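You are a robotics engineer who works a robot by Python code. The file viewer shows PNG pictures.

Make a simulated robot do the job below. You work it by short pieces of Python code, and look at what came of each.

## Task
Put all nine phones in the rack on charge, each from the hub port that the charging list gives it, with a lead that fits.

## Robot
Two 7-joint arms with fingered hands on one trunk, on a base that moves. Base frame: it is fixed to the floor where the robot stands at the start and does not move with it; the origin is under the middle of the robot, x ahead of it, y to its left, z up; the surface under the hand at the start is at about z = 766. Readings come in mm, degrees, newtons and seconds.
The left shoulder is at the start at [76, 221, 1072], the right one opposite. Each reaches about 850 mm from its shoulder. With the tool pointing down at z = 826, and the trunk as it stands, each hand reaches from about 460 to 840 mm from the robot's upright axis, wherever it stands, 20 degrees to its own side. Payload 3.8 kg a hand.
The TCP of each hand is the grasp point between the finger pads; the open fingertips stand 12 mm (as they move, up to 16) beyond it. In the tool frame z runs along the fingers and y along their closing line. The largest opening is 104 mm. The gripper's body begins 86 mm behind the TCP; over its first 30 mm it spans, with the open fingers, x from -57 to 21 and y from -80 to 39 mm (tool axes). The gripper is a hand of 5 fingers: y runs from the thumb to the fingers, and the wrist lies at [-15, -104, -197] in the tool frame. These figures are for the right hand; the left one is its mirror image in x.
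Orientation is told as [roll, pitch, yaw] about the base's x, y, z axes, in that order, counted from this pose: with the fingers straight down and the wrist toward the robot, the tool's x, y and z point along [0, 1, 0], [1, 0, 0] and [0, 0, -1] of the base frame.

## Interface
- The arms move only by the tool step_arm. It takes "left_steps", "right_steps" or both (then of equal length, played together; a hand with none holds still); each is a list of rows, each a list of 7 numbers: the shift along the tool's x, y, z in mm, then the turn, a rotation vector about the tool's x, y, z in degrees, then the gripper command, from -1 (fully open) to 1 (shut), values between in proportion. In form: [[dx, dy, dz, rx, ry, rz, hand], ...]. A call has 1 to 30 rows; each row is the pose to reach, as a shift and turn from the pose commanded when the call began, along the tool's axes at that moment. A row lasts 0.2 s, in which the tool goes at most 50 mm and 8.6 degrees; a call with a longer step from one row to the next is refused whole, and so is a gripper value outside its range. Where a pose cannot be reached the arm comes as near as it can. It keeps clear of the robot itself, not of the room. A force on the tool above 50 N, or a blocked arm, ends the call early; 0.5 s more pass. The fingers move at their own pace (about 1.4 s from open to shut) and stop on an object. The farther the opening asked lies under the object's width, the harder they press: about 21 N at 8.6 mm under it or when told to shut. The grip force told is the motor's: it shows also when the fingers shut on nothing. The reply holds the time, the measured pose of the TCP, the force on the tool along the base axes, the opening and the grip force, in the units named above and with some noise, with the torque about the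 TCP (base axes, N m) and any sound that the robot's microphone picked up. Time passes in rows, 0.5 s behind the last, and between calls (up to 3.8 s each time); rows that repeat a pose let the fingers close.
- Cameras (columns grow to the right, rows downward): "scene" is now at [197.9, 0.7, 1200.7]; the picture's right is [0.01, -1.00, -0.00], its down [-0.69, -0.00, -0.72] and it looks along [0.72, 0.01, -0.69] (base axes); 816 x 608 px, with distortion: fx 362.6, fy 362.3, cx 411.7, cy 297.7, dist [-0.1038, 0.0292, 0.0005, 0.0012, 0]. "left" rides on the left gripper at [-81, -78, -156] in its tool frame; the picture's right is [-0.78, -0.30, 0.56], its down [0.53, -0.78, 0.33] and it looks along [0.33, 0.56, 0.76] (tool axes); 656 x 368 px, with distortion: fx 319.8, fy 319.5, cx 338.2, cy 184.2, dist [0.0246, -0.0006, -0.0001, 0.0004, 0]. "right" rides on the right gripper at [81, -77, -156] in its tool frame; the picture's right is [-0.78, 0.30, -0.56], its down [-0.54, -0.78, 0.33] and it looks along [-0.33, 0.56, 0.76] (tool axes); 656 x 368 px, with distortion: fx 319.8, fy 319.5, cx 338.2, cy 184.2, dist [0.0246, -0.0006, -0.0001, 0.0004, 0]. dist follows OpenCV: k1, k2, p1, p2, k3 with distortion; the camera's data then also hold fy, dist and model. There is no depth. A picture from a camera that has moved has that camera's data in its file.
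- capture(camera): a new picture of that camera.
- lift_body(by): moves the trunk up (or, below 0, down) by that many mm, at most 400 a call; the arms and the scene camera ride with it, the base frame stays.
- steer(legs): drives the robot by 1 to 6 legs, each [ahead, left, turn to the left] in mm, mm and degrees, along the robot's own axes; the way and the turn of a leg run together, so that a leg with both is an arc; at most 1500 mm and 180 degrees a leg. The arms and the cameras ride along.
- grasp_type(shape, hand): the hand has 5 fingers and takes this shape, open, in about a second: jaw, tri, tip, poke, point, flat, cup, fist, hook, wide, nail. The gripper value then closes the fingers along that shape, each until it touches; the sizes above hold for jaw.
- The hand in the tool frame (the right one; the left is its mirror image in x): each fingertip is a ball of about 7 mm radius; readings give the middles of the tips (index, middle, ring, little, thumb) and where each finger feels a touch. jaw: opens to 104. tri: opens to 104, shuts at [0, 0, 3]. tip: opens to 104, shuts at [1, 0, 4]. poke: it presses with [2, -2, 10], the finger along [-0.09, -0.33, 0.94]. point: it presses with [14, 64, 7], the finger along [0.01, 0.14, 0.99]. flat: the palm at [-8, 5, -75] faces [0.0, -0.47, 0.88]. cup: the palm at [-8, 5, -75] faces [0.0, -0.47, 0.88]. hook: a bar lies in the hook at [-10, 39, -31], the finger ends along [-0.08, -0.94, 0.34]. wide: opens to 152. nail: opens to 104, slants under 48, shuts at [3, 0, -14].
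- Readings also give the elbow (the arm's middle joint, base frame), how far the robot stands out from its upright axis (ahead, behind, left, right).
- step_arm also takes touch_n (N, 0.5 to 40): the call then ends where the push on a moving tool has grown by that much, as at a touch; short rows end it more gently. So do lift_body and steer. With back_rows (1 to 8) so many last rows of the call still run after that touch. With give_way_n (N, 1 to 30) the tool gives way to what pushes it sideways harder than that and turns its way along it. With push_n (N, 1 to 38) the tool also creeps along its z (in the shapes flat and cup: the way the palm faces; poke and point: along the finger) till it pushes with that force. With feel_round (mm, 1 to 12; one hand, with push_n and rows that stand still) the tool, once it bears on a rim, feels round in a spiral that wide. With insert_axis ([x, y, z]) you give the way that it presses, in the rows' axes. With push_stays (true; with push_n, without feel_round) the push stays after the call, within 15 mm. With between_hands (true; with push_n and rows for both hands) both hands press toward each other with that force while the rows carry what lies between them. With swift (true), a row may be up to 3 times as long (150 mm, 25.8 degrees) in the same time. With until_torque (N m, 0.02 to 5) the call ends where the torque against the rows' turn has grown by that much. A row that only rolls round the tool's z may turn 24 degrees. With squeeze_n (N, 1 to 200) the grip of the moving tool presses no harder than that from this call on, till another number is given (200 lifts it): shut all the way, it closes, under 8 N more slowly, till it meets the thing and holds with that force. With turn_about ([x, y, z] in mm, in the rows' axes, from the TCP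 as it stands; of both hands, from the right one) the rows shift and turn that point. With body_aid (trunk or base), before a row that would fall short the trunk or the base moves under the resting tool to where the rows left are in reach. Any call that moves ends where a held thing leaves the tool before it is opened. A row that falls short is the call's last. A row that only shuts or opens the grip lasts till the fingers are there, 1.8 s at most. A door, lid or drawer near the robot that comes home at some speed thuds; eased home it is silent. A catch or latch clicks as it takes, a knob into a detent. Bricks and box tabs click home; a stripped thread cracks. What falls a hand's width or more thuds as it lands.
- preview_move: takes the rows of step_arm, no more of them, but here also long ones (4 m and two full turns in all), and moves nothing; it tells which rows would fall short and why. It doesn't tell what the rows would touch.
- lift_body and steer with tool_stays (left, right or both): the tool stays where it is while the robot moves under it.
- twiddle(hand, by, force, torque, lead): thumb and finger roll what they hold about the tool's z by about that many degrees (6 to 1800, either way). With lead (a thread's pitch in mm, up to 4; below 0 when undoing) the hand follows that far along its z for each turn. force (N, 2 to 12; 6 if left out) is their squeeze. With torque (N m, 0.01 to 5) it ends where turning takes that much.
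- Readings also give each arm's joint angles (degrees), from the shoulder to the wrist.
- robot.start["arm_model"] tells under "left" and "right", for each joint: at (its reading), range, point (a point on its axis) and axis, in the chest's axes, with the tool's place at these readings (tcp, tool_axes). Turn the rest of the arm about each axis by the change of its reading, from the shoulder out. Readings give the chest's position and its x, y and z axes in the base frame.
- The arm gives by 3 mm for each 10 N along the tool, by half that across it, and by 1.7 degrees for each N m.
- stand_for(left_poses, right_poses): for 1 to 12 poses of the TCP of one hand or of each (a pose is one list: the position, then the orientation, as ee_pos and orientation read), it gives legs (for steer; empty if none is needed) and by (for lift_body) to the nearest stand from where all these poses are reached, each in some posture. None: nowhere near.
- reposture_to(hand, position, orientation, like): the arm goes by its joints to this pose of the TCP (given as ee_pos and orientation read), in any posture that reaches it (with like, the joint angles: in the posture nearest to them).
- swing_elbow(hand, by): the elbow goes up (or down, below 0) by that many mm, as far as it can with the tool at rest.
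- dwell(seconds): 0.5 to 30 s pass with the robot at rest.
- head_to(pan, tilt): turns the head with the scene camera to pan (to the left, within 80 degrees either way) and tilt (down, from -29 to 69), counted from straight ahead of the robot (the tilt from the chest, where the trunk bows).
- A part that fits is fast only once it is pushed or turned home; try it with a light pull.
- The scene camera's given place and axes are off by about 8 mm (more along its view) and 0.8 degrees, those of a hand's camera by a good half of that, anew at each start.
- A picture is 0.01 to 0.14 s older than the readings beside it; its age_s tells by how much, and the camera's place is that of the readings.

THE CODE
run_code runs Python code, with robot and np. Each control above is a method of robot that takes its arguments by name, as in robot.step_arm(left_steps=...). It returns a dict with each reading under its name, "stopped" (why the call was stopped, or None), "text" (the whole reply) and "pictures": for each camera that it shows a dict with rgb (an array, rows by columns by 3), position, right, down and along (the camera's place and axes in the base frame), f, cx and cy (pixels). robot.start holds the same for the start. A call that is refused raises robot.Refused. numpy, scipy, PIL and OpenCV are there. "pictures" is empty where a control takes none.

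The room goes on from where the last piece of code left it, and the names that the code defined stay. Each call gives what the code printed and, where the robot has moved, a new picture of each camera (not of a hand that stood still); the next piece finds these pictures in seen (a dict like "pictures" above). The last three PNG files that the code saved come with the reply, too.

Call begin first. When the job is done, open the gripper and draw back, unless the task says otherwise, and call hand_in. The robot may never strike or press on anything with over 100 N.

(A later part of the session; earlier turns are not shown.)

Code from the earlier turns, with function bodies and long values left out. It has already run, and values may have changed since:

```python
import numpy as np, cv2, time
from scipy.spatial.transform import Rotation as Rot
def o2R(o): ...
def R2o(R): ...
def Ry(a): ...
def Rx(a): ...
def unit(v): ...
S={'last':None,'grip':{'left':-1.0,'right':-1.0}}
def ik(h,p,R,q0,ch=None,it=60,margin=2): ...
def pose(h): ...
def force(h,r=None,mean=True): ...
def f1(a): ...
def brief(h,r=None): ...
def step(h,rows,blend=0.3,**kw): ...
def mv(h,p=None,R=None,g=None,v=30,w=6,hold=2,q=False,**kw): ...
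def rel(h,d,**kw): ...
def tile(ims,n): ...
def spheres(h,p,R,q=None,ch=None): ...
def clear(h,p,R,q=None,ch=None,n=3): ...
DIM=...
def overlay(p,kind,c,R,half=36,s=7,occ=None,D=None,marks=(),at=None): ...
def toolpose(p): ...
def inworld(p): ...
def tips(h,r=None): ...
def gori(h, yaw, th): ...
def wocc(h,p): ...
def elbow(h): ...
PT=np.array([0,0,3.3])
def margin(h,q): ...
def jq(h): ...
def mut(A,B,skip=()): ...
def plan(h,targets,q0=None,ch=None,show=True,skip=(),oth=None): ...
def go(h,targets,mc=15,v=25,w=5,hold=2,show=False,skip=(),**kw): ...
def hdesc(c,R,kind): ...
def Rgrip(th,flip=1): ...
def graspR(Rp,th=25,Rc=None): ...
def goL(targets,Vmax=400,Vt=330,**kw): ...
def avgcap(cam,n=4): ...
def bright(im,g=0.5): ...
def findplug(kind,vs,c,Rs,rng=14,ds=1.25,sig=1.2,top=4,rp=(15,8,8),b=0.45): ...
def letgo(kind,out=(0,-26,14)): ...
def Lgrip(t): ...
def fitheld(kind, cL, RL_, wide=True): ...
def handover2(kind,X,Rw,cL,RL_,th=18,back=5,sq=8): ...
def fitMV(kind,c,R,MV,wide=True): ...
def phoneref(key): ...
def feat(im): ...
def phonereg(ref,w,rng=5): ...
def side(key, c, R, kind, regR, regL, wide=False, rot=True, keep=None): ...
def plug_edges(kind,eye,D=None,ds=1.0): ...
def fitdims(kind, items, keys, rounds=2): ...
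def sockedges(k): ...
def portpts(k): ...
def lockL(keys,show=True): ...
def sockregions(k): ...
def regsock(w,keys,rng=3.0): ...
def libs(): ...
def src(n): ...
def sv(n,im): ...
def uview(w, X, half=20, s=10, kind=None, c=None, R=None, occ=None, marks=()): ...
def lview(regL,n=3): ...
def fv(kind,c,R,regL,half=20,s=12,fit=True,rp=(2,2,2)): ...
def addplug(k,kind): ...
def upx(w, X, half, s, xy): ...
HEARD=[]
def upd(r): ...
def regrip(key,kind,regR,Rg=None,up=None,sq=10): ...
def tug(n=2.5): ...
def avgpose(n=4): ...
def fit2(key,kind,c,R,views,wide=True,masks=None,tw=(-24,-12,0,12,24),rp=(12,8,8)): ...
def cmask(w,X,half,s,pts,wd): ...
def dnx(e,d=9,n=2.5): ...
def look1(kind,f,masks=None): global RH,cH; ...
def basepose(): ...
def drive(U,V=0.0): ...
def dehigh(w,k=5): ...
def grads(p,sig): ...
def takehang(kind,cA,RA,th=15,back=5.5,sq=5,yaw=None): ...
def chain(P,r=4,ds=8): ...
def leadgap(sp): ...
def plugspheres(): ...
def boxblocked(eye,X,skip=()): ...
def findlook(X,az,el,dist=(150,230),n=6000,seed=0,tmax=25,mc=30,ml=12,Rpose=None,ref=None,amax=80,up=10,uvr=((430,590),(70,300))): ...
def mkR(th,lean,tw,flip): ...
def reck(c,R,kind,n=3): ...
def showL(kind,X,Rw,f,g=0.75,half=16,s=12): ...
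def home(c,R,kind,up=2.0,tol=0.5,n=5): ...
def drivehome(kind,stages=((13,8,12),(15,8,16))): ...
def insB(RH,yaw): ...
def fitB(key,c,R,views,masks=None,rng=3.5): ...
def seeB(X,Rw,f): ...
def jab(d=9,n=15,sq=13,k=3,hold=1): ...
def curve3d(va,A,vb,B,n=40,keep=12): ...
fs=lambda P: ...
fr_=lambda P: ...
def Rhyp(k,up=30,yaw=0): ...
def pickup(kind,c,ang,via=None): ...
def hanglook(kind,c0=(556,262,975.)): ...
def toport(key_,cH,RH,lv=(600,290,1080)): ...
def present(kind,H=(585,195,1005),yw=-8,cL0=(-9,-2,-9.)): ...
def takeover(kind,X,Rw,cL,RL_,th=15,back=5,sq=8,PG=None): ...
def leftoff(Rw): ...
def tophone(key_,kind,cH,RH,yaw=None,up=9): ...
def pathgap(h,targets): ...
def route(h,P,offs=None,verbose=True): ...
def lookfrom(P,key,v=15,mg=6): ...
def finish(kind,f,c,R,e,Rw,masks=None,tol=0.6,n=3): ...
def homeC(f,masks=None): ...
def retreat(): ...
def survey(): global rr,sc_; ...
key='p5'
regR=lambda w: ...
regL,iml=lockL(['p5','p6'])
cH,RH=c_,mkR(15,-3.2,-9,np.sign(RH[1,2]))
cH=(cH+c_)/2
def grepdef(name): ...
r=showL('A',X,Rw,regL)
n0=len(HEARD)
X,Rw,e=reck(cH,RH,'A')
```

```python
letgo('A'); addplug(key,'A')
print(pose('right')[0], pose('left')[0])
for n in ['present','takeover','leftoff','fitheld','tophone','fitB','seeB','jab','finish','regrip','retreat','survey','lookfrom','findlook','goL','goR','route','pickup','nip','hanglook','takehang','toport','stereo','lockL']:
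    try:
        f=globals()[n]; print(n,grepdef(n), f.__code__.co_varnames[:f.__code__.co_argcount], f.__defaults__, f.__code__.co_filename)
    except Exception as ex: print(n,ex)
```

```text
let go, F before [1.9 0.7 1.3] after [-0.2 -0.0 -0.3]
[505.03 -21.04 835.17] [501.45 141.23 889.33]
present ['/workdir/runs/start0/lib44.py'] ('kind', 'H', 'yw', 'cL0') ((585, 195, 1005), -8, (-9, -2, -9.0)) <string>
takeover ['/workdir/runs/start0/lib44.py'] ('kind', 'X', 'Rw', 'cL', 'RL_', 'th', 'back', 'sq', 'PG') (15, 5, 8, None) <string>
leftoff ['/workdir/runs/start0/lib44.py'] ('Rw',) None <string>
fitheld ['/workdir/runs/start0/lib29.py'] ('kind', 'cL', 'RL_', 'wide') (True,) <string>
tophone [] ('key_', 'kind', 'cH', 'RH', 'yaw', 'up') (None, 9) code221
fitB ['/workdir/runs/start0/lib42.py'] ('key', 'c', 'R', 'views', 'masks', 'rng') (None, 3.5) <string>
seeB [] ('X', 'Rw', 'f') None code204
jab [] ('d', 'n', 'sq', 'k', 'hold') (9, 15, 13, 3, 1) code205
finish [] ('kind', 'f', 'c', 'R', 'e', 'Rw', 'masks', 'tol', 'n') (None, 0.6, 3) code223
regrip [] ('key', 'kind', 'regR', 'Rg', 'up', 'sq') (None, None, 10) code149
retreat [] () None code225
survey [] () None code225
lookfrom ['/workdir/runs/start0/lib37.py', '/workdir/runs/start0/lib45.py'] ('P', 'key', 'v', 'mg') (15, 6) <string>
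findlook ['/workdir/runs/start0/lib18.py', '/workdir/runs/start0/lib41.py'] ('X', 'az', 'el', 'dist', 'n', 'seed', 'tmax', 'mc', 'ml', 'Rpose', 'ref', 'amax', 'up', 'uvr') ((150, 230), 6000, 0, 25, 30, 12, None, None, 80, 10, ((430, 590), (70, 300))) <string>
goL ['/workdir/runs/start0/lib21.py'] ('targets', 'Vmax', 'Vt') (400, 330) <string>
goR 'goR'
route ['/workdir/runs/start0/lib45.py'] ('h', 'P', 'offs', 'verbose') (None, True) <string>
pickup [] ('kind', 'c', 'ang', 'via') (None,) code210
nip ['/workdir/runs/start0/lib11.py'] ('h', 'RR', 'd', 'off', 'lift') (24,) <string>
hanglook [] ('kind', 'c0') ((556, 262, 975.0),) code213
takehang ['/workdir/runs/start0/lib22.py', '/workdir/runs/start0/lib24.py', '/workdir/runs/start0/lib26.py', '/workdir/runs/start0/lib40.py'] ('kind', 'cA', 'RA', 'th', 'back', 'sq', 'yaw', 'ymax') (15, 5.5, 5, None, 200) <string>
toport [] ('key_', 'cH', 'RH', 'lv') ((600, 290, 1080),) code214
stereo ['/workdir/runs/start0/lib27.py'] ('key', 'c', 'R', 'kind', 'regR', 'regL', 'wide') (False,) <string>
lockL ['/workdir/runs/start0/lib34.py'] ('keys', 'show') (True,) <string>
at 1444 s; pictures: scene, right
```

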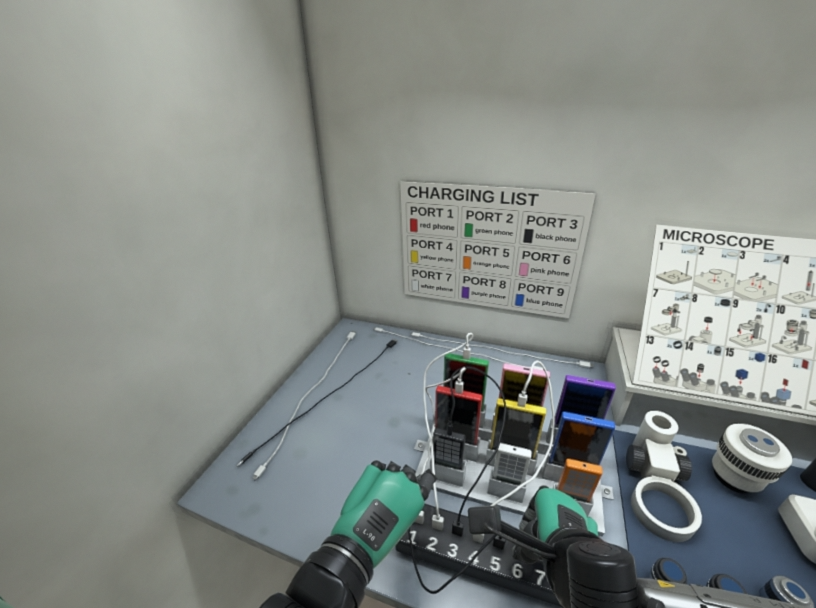

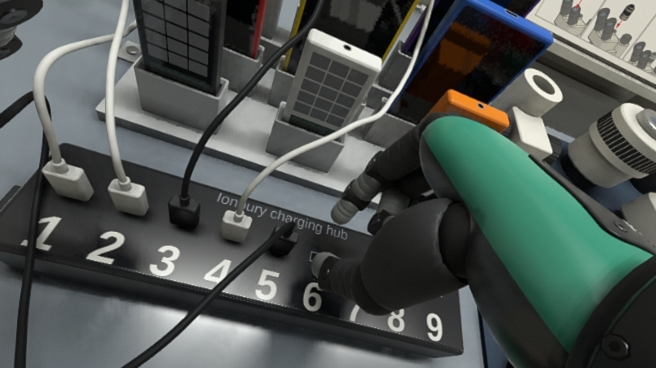

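```python
for n in ['present','takeover','leftoff','fitheld','fitB','lookfrom','route','goL','findlook']: src(n)
```

```text
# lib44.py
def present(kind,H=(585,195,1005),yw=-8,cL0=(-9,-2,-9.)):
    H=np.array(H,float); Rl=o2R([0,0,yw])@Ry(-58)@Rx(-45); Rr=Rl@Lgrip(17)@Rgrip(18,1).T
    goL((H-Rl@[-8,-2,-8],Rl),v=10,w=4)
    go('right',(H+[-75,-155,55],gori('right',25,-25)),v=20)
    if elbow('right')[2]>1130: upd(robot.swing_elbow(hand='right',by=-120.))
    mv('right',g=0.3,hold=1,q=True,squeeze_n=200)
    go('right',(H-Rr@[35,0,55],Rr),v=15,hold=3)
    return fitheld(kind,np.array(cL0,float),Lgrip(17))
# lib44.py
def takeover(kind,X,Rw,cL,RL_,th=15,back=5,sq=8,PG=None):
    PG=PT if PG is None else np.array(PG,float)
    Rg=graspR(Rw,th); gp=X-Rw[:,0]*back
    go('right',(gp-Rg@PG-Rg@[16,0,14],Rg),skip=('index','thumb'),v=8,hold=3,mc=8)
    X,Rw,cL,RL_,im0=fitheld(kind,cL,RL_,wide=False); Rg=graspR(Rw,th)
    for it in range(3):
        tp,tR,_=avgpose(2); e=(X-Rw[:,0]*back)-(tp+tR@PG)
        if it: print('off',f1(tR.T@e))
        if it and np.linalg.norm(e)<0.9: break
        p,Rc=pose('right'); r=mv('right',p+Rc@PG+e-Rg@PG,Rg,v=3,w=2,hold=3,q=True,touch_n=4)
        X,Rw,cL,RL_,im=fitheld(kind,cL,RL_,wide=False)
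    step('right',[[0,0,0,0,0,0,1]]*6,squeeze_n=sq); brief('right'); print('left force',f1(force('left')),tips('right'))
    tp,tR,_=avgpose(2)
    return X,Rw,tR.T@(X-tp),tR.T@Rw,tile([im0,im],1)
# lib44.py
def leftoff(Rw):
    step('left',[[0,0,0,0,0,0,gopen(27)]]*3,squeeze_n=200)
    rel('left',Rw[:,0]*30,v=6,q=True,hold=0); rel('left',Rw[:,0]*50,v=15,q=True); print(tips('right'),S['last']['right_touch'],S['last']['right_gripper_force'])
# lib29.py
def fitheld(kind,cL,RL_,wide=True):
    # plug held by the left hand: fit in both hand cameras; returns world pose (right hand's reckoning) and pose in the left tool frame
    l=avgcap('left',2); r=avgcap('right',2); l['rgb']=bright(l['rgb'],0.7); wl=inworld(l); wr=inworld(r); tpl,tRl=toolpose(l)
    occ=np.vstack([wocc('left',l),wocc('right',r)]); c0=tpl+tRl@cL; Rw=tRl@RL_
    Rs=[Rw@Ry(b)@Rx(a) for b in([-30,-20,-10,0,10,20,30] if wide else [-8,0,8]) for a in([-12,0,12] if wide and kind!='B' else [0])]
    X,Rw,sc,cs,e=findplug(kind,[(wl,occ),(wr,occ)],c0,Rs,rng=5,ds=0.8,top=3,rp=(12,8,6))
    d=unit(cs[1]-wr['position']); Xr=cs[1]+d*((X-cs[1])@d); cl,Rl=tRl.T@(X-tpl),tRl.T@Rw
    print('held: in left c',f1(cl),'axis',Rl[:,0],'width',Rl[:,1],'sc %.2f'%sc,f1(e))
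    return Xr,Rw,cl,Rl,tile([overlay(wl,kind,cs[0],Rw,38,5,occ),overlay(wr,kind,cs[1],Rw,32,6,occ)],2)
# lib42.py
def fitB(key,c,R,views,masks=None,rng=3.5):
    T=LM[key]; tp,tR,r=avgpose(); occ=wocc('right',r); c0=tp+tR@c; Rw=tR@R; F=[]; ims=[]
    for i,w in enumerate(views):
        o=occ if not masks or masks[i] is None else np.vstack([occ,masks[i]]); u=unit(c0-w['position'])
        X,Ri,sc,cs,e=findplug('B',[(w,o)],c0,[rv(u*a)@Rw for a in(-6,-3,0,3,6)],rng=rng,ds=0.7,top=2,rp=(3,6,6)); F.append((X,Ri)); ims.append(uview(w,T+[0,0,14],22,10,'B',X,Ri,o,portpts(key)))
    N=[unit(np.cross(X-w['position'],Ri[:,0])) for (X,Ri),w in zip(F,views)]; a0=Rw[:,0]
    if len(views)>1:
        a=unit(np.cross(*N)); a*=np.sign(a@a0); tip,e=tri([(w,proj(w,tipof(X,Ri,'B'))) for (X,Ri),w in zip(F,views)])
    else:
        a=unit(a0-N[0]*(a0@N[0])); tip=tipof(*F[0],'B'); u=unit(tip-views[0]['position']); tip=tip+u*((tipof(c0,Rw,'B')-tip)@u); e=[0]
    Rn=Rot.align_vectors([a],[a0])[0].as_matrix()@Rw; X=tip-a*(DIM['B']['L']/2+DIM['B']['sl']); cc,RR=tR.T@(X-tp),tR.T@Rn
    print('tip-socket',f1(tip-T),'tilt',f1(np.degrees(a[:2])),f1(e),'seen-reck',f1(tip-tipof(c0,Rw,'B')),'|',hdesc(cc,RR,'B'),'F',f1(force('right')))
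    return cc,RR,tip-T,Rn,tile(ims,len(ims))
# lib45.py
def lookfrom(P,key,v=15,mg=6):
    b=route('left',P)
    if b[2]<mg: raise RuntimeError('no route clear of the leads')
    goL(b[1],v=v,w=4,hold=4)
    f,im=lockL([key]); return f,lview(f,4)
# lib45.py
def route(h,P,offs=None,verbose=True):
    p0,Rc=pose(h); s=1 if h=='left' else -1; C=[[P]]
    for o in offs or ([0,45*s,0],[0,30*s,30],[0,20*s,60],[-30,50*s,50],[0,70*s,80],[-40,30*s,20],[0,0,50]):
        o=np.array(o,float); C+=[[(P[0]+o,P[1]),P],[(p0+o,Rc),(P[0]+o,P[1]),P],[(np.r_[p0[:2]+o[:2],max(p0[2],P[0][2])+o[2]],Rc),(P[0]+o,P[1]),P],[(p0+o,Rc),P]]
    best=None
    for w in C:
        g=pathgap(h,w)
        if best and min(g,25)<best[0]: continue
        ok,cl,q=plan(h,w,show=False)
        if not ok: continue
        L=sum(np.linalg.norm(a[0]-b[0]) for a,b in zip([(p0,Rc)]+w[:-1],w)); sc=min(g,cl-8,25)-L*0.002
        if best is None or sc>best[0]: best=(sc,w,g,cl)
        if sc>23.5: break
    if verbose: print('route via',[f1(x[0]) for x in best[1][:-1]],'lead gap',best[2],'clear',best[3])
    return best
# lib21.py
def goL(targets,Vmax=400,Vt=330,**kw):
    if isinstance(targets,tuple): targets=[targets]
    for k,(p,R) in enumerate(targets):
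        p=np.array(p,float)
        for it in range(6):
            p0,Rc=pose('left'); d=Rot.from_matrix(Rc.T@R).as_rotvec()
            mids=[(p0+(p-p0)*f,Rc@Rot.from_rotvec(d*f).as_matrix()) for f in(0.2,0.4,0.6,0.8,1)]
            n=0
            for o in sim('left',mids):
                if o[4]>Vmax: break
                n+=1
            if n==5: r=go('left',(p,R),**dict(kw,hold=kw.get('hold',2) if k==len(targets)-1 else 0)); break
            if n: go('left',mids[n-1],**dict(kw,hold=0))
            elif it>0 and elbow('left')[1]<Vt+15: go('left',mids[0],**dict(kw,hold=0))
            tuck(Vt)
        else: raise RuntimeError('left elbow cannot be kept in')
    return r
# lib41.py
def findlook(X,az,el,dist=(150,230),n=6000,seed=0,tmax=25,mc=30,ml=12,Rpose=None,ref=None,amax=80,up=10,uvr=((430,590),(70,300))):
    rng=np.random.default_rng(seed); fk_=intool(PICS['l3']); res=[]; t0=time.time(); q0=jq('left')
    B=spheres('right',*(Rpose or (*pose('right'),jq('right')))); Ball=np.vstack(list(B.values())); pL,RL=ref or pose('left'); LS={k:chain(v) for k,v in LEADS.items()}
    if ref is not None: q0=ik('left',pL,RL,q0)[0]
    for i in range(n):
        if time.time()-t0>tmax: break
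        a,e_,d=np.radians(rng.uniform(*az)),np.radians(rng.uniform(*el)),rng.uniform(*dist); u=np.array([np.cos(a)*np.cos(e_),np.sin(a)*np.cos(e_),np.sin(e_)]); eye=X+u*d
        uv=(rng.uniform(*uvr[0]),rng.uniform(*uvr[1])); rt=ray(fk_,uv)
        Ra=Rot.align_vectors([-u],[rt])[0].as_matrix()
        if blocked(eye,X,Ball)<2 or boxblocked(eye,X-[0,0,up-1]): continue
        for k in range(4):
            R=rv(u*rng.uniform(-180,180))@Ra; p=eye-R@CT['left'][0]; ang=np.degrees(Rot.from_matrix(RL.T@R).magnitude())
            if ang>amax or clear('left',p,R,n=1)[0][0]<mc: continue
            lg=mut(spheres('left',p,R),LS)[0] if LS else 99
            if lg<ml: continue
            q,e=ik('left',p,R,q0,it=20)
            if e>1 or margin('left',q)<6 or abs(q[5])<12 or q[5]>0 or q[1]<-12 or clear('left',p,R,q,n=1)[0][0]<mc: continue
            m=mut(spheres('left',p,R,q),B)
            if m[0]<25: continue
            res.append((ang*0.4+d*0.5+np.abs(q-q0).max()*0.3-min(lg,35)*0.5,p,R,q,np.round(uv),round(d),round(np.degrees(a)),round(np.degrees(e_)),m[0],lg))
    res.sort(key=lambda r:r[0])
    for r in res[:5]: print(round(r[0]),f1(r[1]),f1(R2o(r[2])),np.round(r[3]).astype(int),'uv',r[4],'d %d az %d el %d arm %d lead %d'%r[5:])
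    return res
at 1444 s; pictures: none, as the robot has not moved
```

```python
p,R=pose('right')
go('right',(p+[-15,-25,50],R),v=10,hold=0)
go('right',([480,-50,1000],gori('right',10,-18)),v=20)
p,R=pose('left'); print(R2o(R), tips('left'))
goL((p+[0,25,50],R),v=8,hold=2); print(force('left'))
```

```text
[ 33.68 -37.38 -34.05] (array([ -6.8,   4.8, -12.9]), array([ -4.3, -11.5, -15.1]))
[501.4 166.2 939.3] q [-34   2  -7 142  -2 -19 -27] e16/16 el [-27 229 952] thumb-pl_p1:83 index-pl_black:94 thumb-pl_p2:97 
Traceback (most recent call last):
  File "code250", line 5, in <module>
    goL((p+[0,25,50],R),v=8,hold=2); print(force('left'))
    ~~~^^^^^^^^^^^^^^^^^^^^^^^^^^^^
RuntimeError: plan refused: reach False clearance 83
at 1447 s; pictures: scene, right
```

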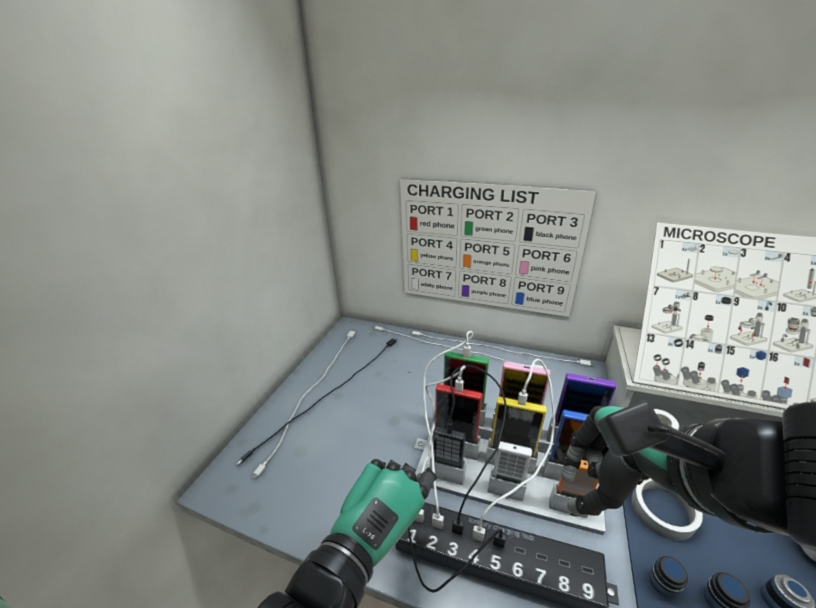

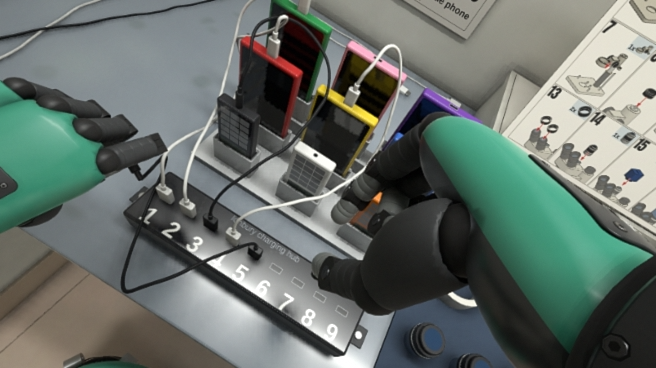

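```python
p,R=pose('left')
H=np.array([585,190,1010.]); Rl=o2R([0,0,-8])@Ry(-58)@Rx(-45); print(R2o(Rl))
d=Rot.from_matrix(R.T@Rl).as_rotvec(); Rm=R@Rot.from_rotvec(d*0.4).as_matrix()
plan('left',[(np.array([535,175,945.]),Rm),(H-Rl@[-8,-2,-8],Rl)])
goL((np.array([535,175,945.]),Rm),v=8,w=4,hold=2); print(force('left'),tips('left'))
```

```text
[-66.16 -22.01  32.3 ]
[535.0 175.0 945.0] q [-26   7   2 140  22 -28  -6] e0/0 el [ 11 256 933] thumb-pl_p1:64 thumb-pl_p2:78 index-pl_black:83 
[592.1 189.7 1001.0] q [-10  -1  13 131  46 -39  20] e0/0 el [ 88 222 907] index-pl_black:101 thumb-pl_black:106 index-black:109 
[ 0.21  0.52 -0.11] (array([ -6.8,   4.8, -12.9]), array([ -4.3, -11.5, -15.1]))
at 1450 s; pictures: scene, left
```

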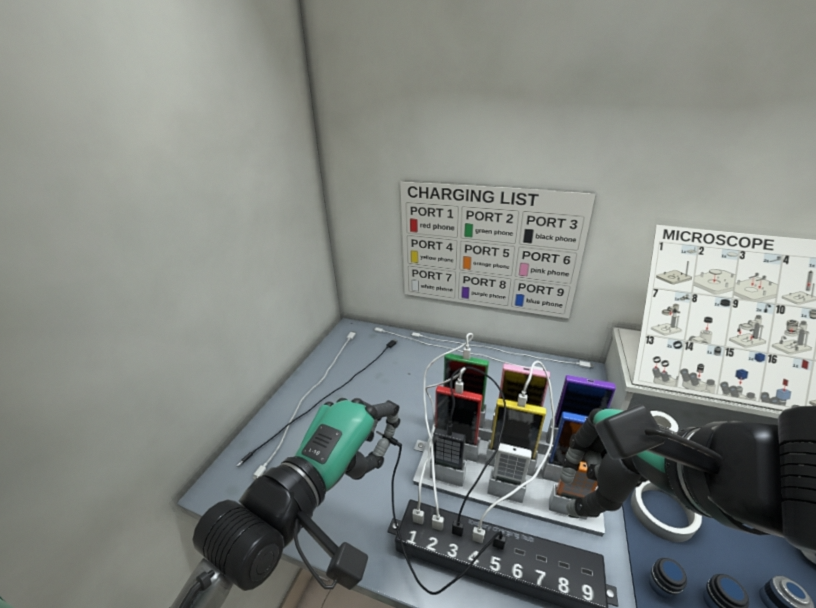

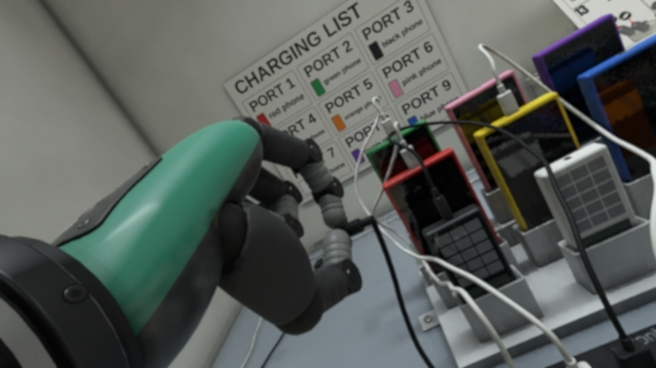

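```python
code='''
def fitheld(kind,cL,RL_,wide=True,rots=None):
    l=avgcap('left',2); r=avgcap('right',2); l['rgb']=bright(l['rgb'],0.7); wl=inworld(l); wr=inworld(r); tpl,tRl=toolpose(l)
    occ=np.vstack([wocc('left',l),wocc('right',r)]); c0=tpl+tRl@cL; Rw=tRl@RL_
    if rots is None: Rs=[Rw@Ry(b)@Rx(a) for b in([-30,-20,-10,0,10,20,30] if wide else [-8,0,8]) for a in([-12,0,12] if wide and kind!='B' else [0])]
    else: Rs=[tRl@Ry(b)@RL_ for b in rots]
    X,Rw,sc,cs,e=findplug(kind,[(wl,occ),(wr,occ)],c0,Rs,rng=5,ds=0.8,top=3,rp=(12,8,6))
    d=unit(cs[1]-wr['position']); Xr=cs[1]+d*((X-cs[1])@d); cl,Rl=tRl.T@(X-tpl),tRl.T@Rw
    print('held: in left c',f1(cl),'axis',Rl[:,0],'width',Rl[:,1],'sc %.2f'%sc,f1(e))
    return Xr,Rw,cl,Rl,tile([overlay(wl,kind,cs[0],Rw,38,5,occ),overlay(wr,kind,cs[1],Rw,32,6,occ)],2)
def present(kind,H=(585,195,1005),yw=-8,cL0=(-9,-2,-9.),rots=None):
    H=np.array(H,float); Rl=o2R([0,0,yw])@Ry(-58)@Rx(-45); Rr=Rl@Lgrip(17)@Rgrip(18,1).T
    goL((H-Rl@[-8,-2,-8],Rl),v=10,w=4)
    go('right',(H+[-75,-155,55],gori('right',25,-25)),v=20)
    if elbow('right')[2]>1130: upd(robot.swing_elbow(hand='right',by=-120.))
    mv('right',g=0.3,hold=1,q=True,squeeze_n=200)
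    go('right',(H-Rr@[35,0,55],Rr),v=15,hold=3)
    return fitheld(kind,np.array(cL0,float),Lgrip(17),rots=rots)
'''
open('/workdir/runs/start0/lib46.py','w').write(code); exec(code)
print(Lgrip(17), S['deh']); src('Lgrip'); src('graspR'); src('Rgrip')
X,Rw,cL,RL_,im=present('B',(585,190,1010),-8,cL0=(-7,-3,-11),rots=range(-60,61,10)); sv('a.png',im)
```

```text
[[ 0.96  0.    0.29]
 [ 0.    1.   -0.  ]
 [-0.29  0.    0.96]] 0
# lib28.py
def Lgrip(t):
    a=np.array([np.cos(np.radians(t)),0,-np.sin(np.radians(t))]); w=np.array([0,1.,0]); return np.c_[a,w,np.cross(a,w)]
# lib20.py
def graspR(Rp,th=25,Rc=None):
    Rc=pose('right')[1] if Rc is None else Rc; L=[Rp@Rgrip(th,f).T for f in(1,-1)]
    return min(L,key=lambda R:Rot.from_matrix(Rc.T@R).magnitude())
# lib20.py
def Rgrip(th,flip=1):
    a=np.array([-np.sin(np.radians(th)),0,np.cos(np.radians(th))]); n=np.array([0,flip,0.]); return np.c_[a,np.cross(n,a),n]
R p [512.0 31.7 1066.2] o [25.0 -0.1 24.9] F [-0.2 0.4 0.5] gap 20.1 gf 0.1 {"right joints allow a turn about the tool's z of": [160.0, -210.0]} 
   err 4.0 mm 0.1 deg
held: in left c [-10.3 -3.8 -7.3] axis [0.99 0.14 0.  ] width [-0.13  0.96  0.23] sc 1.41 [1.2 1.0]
at 1461 s; pictures: scene, right, left, a.png
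```

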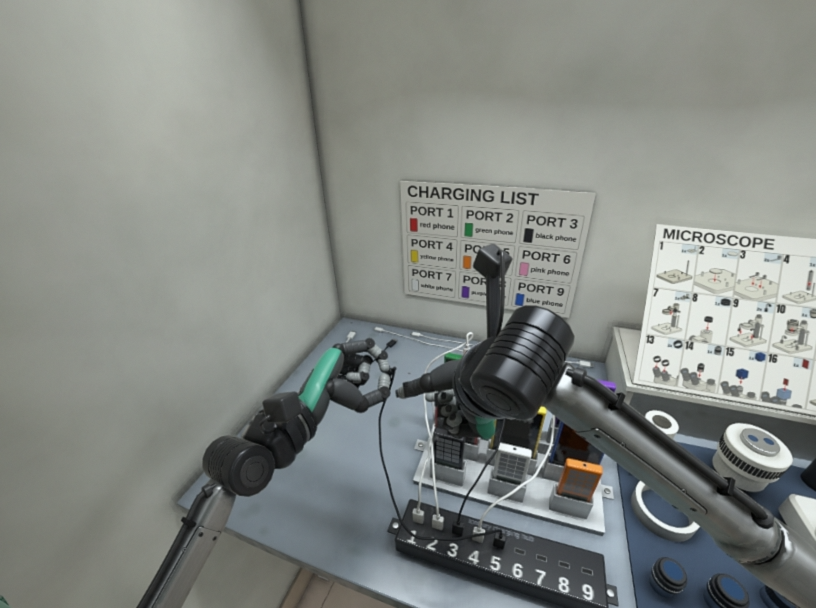

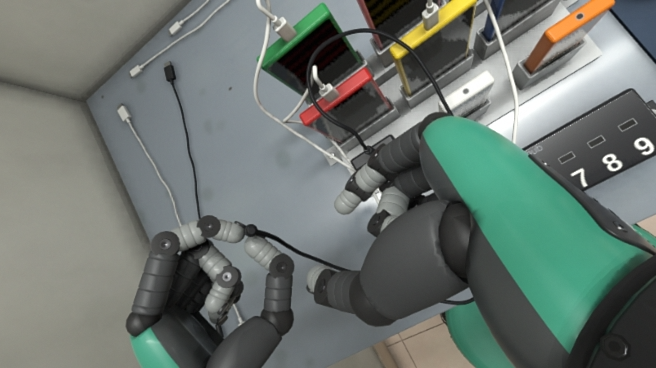

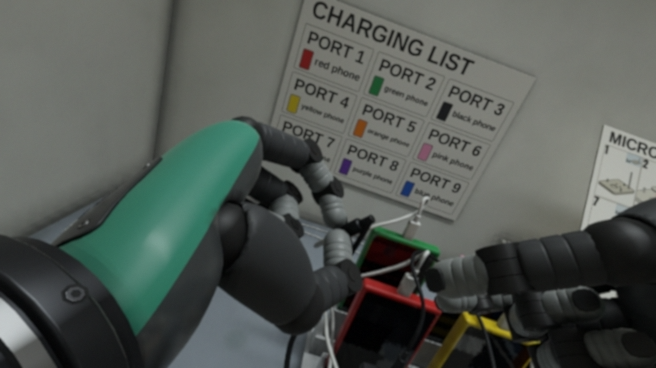

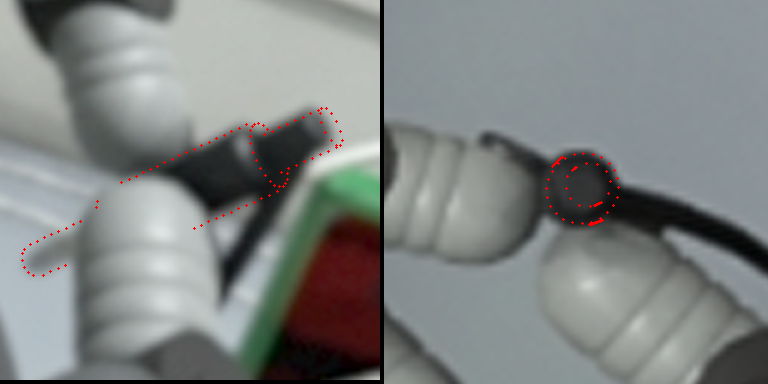

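```python
print(DIM['B'],PT, Rw[:,0], X)
def fixroll(Rw,y):
    a=Rw[:,0]; w=unit(y-a*(a@y)); return np.c_[a,w,np.cross(a,w)]
pL,RLw=pose('left')
Rw=fixroll(Rw,RLw[:,1]); RL_=RLw.T@Rw
PG=np.array([0,-1,3.8])
for th in (6,10,14):
  for roll in (-20,0,20):
    Rg=graspR(Rw@Rx(roll),th); gp=X-Rw[:,0]*5.5; q,e=ik('right',gp-Rg@PG,Rg,jq('right'))
    print(th,roll,f1(R2o(Rg)),np.round(q),round(e,1),round(margin('right',q)),mut(spheres('right',gp-Rg@PG,Rg,q),spheres('left',*pose('left'),jq('left'))), clear('right',gp-Rg@PG,Rg,q,n=1))
```

```text
{'L': 21, 'W': 8.0, 'H': 8.0, 'sl': 12.5, 'sw': 3.9, 'sh': 3.9, 'rl': 8, 'rr': 2.2} [0.  0.  3.3] [ 0.18  0.59 -0.79] [ 582.9   188.07 1010.35]
6 -20 [42.7 10.7 -31.1] [ 70.   4. -73. 100.  23. -89. 131.] 0.3 26 (19, 'thumb', 'o.thumb') [(91, 'index', 'pl_red')]
6 0 [37.8 22.0 -48.3] [  70.   -3.  -69.   93.   28. -100.  143.] 0.0 15 (26, 'thumb', 'o.thumb') [(89, 'index', 'pl_red')]
6 20 [28.8 31.3 -68.2] [  70.   -9.  -63.   83.   33. -108.  154.] 0.0 7 (29, 'thumb', 'o.curl') [(93, 'index', 'pl_red')]
10 -20 [46.7 10.7 -31.1] [ 68.   6. -74. 103.  20. -87. 134.] 0.1 28 (19, 'thumb', 'o.thumb') [(89, 'index', 'pl_red')]
10 0 [41.8 22.0 -48.3] [ 68.  -2. -69.  95.  25. -99. 146.] 0.0 16 (25, 'thumb', 'o.thumb') [(89, 'index', 'pl_red')]
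10 20 [32.8 31.3 -68.2] [  68.   -9.  -64.   86.   30. -108.  157.] 0.0 7 (29, 'thumb', 'o.curl') [(94, 'index', 'pl_red')]
14 -20 [50.7 10.7 -31.1] [ 66.   7. -74. 105.  16. -85. 137.] 0.2 30 (18, 'thumb', 'o.thumb') [(88, 'index', 'pl_red')]
14 0 [45.8 22.0 -48.3] [ 67.  -1. -70.  98.  21. -97. 149.] 0.0 18 (24, 'thumb', 'o.thumb') [(89, 'index', 'pl_red')]
14 20 [36.8 31.3 -68.2] [  67.   -8.  -65.   88.   26. -107.  160.] 0.0 8 (28, 'index', 'o.thumb') [(95, 'index', 'pl_red')]
at 1461 s; pictures: none, as the robot has not moved
```

```python
code='''
def fixroll(Rw,y):
    a=Rw[:,0]; w=unit(y-a*(a@y)); return np.c_[a,w,np.cross(a,w)]
def takeover(kind,X,Rw,cL,RL_,th=15,back=5,sq=8,PG=None,shut=True):
    PG=PT if PG is None else np.array(PG,float); y0=Rw[:,1].copy(); fx=(lambda R:fixroll(R,y0)) if kind=='B' else (lambda R:R)
    Rg=graspR(Rw,th); gp=X-Rw[:,0]*back
    go('right',(gp-Rg@PG-Rg@[16,0,14],Rg),skip=('index','thumb'),v=8,hold=3,mc=8)
    X,Rw,cL,RL_,im0=fitheld(kind,cL,RL_,wide=False); Rw=fx(Rw); Rg=graspR(Rw,th)
    for it in range(3):
        tp,tR,_=avgpose(2); e=(X-Rw[:,0]*back)-(tp+tR@PG)
        if it: print('off',f1(tR.T@e))
        if it and np.linalg.norm(e)<0.9: break
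        p,Rc=pose('right'); r=mv('right',p+Rc@PG+e-Rg@PG,Rg,v=3,w=2,hold=3,q=True,touch_n=4)
        X,Rw,cL,RL_,im=fitheld(kind,cL,RL_,wide=False); Rw=fx(Rw)
    if shut: step('right',[[0,0,0,0,0,0,1]]*6,squeeze_n=sq); brief('right'); print('left force',f1(force('left')),tips('right'))
    tp,tR,_=avgpose(2)
    return X,Rw,tR.T@(X-tp),tR.T@Rw,tile([im0,im],1)
'''
open('/workdir/runs/start0/lib47.py','w').write(code); exec(code)
X,Rw,cH,RH,im=takeover('B',X,Rw@Rx(-5),cL,RL_,9,5.5,5,PG,shut=False); sv('a.png',im); print(cH,hdesc(cH,RH,'B'))
```

```text
held: in left c [-11.5 -3.5 -7.8] axis [0.99 0.15 0.05] width [-0.16  0.98  0.1 ] sc 1.53 [0.5 0.4]
held: in left c [-10.7 -5.8 -5.0] axis [0.98 0.04 0.2 ] width [-0.08  0.98  0.16] sc 1.64 [0.3 0.3]
off [-0.2 1.3 0.9]
held: in left c [-7.8 -5.9 -3.6] axis [0.98 0.03 0.2 ] width [-0.08  0.96  0.25] sc 1.54 [1.1 1.0]
off [-1.5 1.3 3.0]
held: in left c [-4.1 -6.3 -1.1] axis [0.97 0.02 0.24] width [-0.1   0.93  0.35] sc 1.54 [1.5 1.4]
[-3.84  1.42 12.17] c [-3.8 1.4 12.2] tip [-10.5 5.3 33.8] theta 17.1 lean 9.7 twist 1.4
at 1467 s; pictures: scene, right, a.png
```

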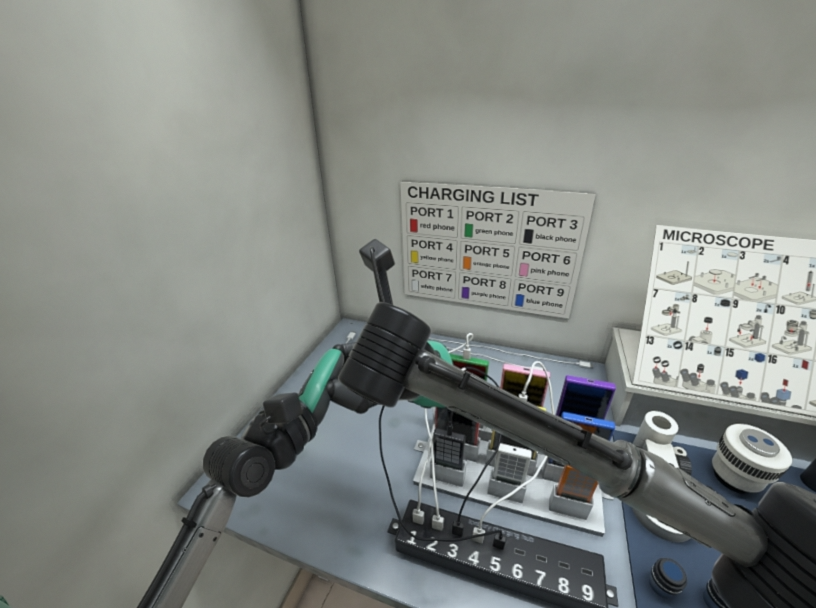

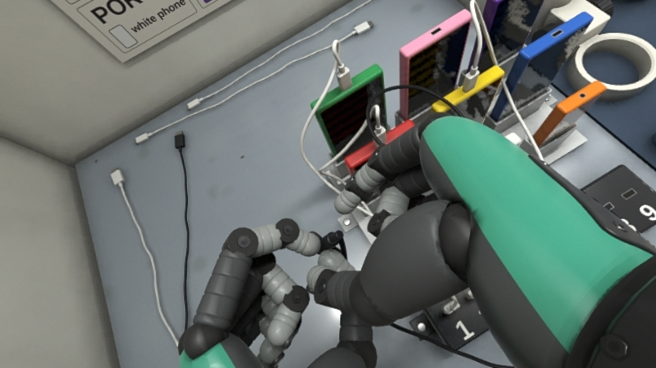

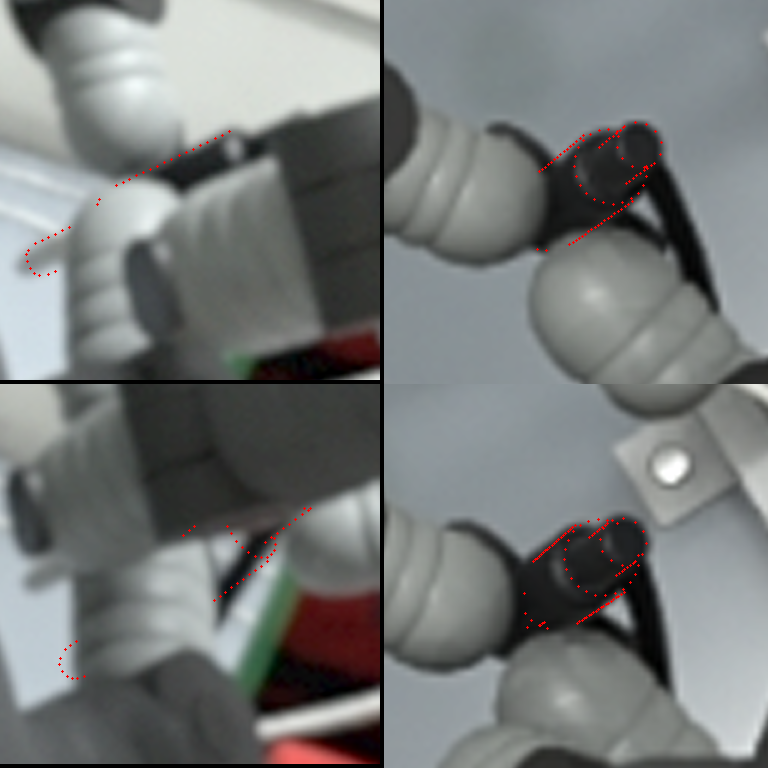

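```python
print(f1(force('left')),tips('left'))
p,R=pose('right'); mv('right',p-R@[16,0,16],R,v=5,hold=3,q=True)
a=unit(np.array([0.99,0.15,0.05])); RL_=fixroll(np.c_[a,a,a],np.array([0,1.,0.1])); cL=np.array([-11.3,-3.5,-7.8])
X,Rw,cL,RL_,im0=fitheld('B',cL,RL_,wide=False); Rw=fixroll(Rw,pose('left')[1][:,1])@Rx(-5); sv('a.png',im0); print(X,Rw[:,0])
```

```text
[-0.4 0.1 -0.3] (array([ -6.8,   4.8, -12.9]), array([ -4.3, -11.5, -15.1]))
held: in left c [-9.3 -3.5 -7.7] axis [0.99 0.15 0.07] width [-0.16  0.95  0.25] sc 1.58 [0.1 0.1]
[ 583.27  189.64 1010.01] [ 0.23  0.54 -0.81]
at 1469 s; pictures: scene, right, a.png
```

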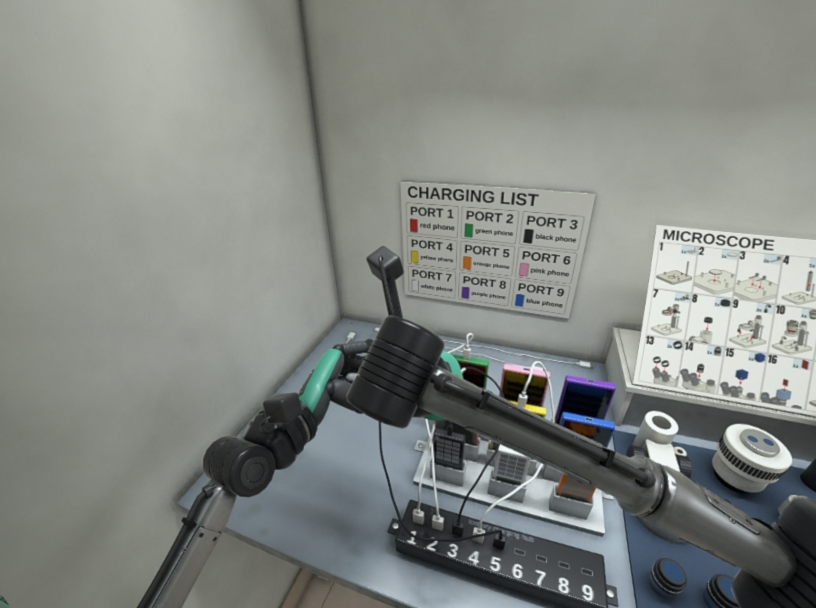

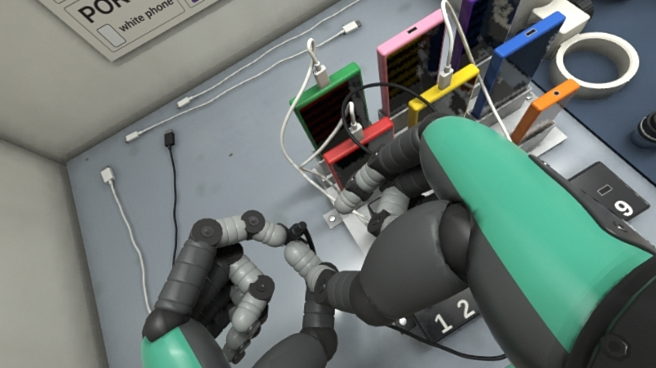

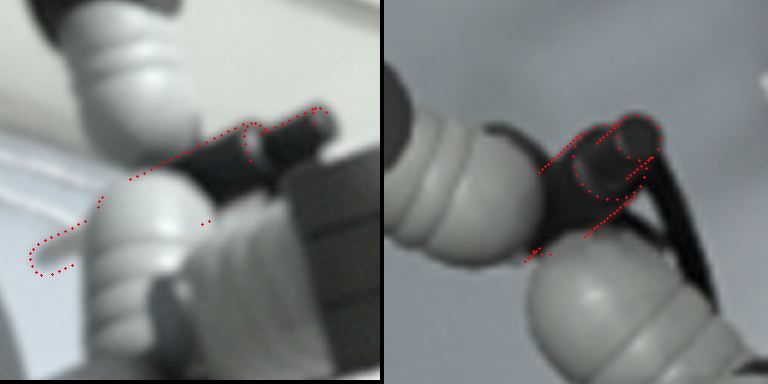

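```python
def approachB(X,Rw,th,back,PG):
    Rg=graspR(Rw,th); gp=X-Rw[:,0]*back
    for it in range(3):
        tp,tR,_=avgpose(2); e=gp-(tp+tR@PG)
        if it: print('off',f1(tR.T@e))
        if it and np.linalg.norm(e)<0.5: break
        p,Rc=pose('right'); mv('right',p+Rc@PG+e-Rg@PG,Rg,v=3,w=2,hold=3,q=True,touch_n=4)
    l=avgcap('left',2); r=avgcap('right',2); l['rgb']=bright(l['rgb'],0.7); wl=inworld(l); wr=inworld(r); occ=np.vstack([wocc('left',l),wocc('right',r)])
    tp,tR=toolpose(r); print('in tool',f1(tR.T@(X-tp)),f1(force('left')),f1(force('right')))
    return tile([overlay(wl,'B',X,Rw,38,5,occ),overlay(wr,'B',X,Rw,38,5,occ)],2)
sv('a.png',approachB(X,Rw,9,6.3,PG))
```

```text
off [-1.3 -0.8 1.1]
off [0.2 1.1 -0.2]
in tool [-1.2 -1.0 10.5] [0.0 0.1 -0.2] [-0.5 0.2 0.2]
at 1473 s; pictures: scene, right, a.png
```

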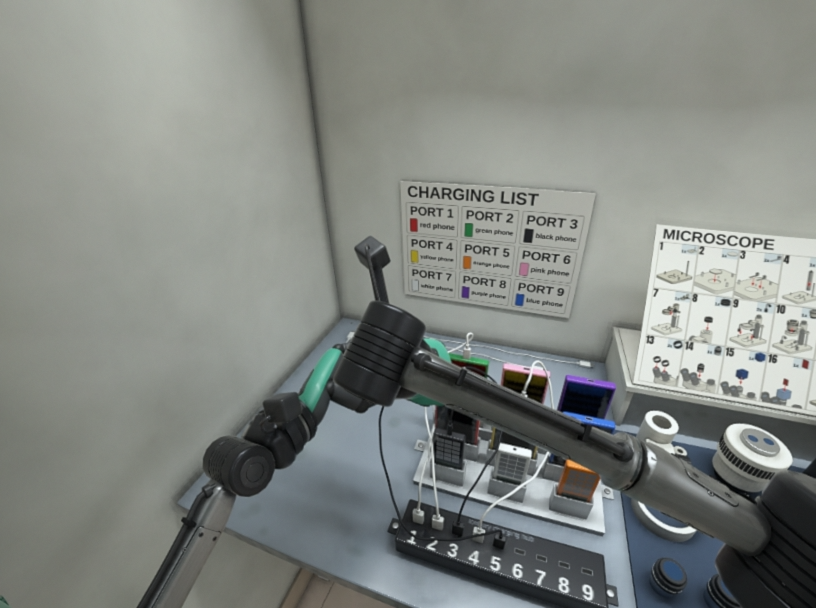

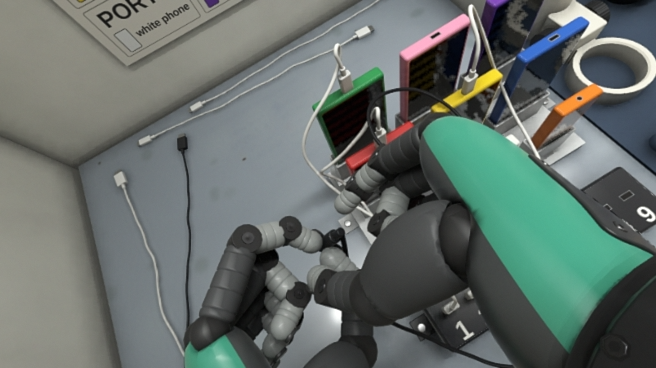

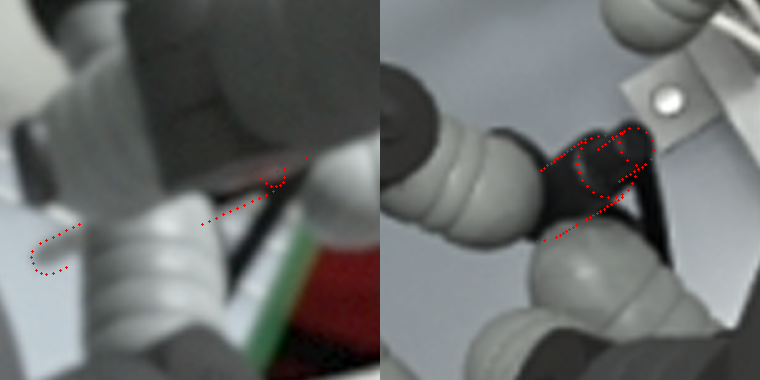

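```python
step('right',[[0,0,0,0,0,0,1]]*6,squeeze_n=5); brief('right'); print('left force',f1(force('left')),tips('right'),S['last']['right_touch'],tips('left'))
tp,tR,_=avgpose(2); cH,RH=tR.T@(X-tp),tR.T@Rw; print(hdesc(cH,RH,'B'))
r=avgcap('right',2); wr=inworld(r); sv('a.png',overlay(wr,'B',X,Rw,38,8,wocc('right',r)))
```

```text
R p [581.1 182.3 1019.2] o [42.4 15.8 -45.5] F [0.2 -0.1 1.4] gap 1.2 gf 5.7 {'right_touch': [[1.3, 4.2, 6.6], None, None, None, [-1.3, -8.0, 7.1]], "right joints allow a turn about the tool's z of": [60.0, -360.0]} 
left force [-0.2 0.2 -1.4] (array([2.2, 8.8, 4.3]), array([  1.1, -10.8,   3.2])) [[1.3, 4.2, 6.6], None, None, None, [-1.3, -8.0, 7.1]] (array([ -4.9,   0.4, -15.6]), array([ -2.4,  -9.2, -14.7]))
c [-1.8 -0.9 11.5] tip [-5.5 -0.9 34.2] theta 9.2 lean 0.1 twist -0.0
at 1476 s; pictures: scene, right, a.png
```

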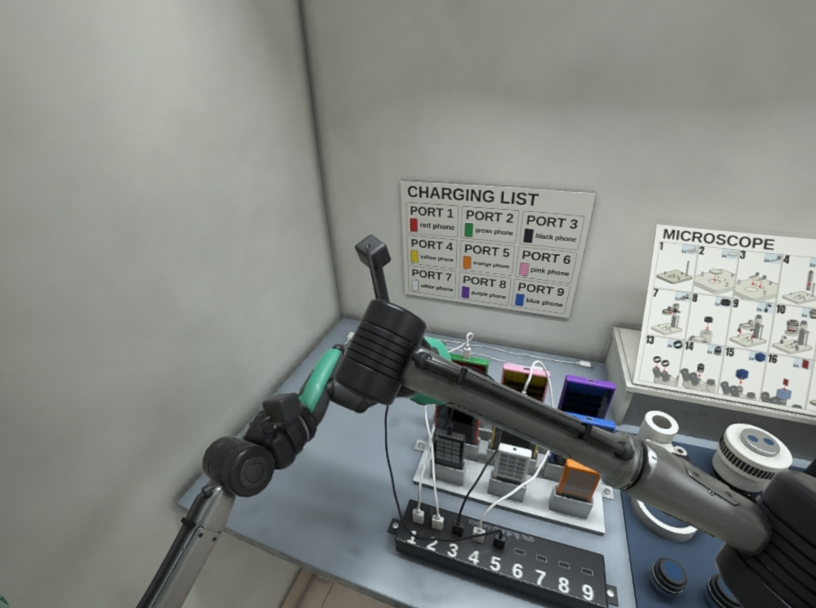

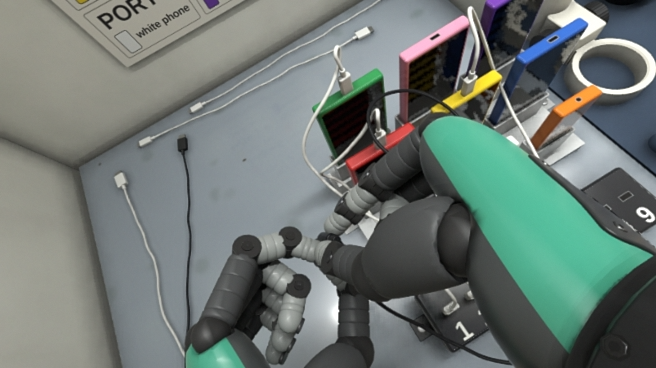

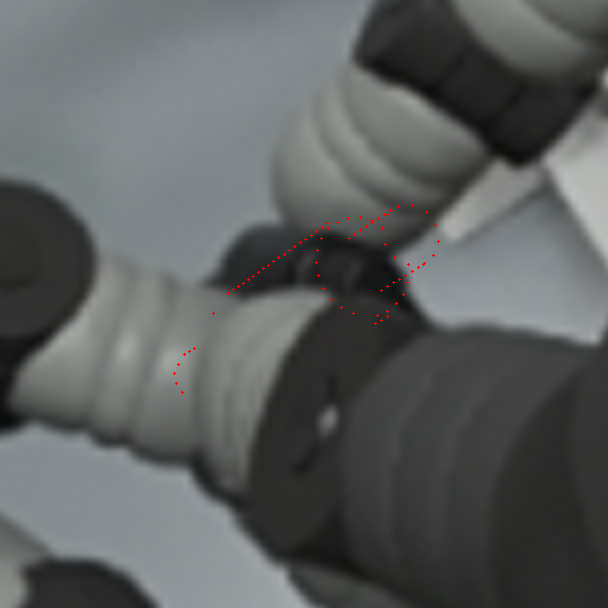

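```python
l=avgcap('left',2); l['rgb']=bright(l['rgb'],0.7); wl=inworld(l); print(S['last']['left_touch'],S['last']['left_gripper_force'])
sv('a.png',tile([overlay(wl,'B',X,Rw,60,5,wocc('right',r)),uview(wl,X,60,5)[:, :600] if False else overlay(wl,'B',X+[0,0,0],Rw,60,5,None)],2))
```

```text
[[-5.0, -3.1, -12.6], None, None, None, None] 5.1
at 1476 s; pictures: a.png
```

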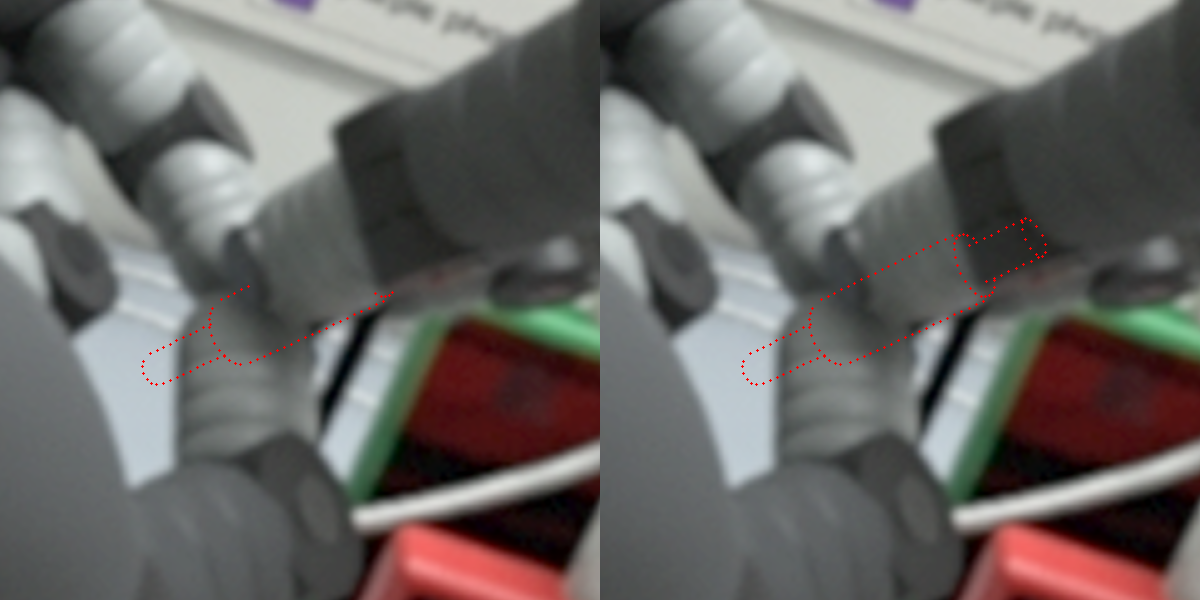

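```python
Rr_=pose('right')[1]; d=unit(Rr_@np.array([-0.5,0.15,0.85]))
for i in range(3):
    rel('left',d*1.3,v=1,q=True,hold=2)
    print(tips('right'),S['last']['right_touch'],S['last']['left_touch'],S['last']['right_gripper_force'],f1(force('left')),f1(force('right')))
r=avgcap('right',2); wr=inworld(r);l=avgcap('left',2); l['rgb']=bright(l['rgb'],0.7); wl=inworld(l)
sv('a.png',tile([overlay(wl,'B',X,Rw,50,5,wocc('right',r)),overlay(wr,'B',X,Rw,50,5,wocc('right',r))],2))
```

```text
Traceback (most recent call last):
  File "code259", line 4, in <module>
    print(tips('right'),S['last']['right_touch'],S['last']['left_touch'],S['last']['right_gripper_force'],f1(force('left')),f1(force('right')))
                                                 ~~~~~~~~~^^^^^^^^^^^^^^
KeyError: 'left_touch'
at 1478 s; pictures: scene
```

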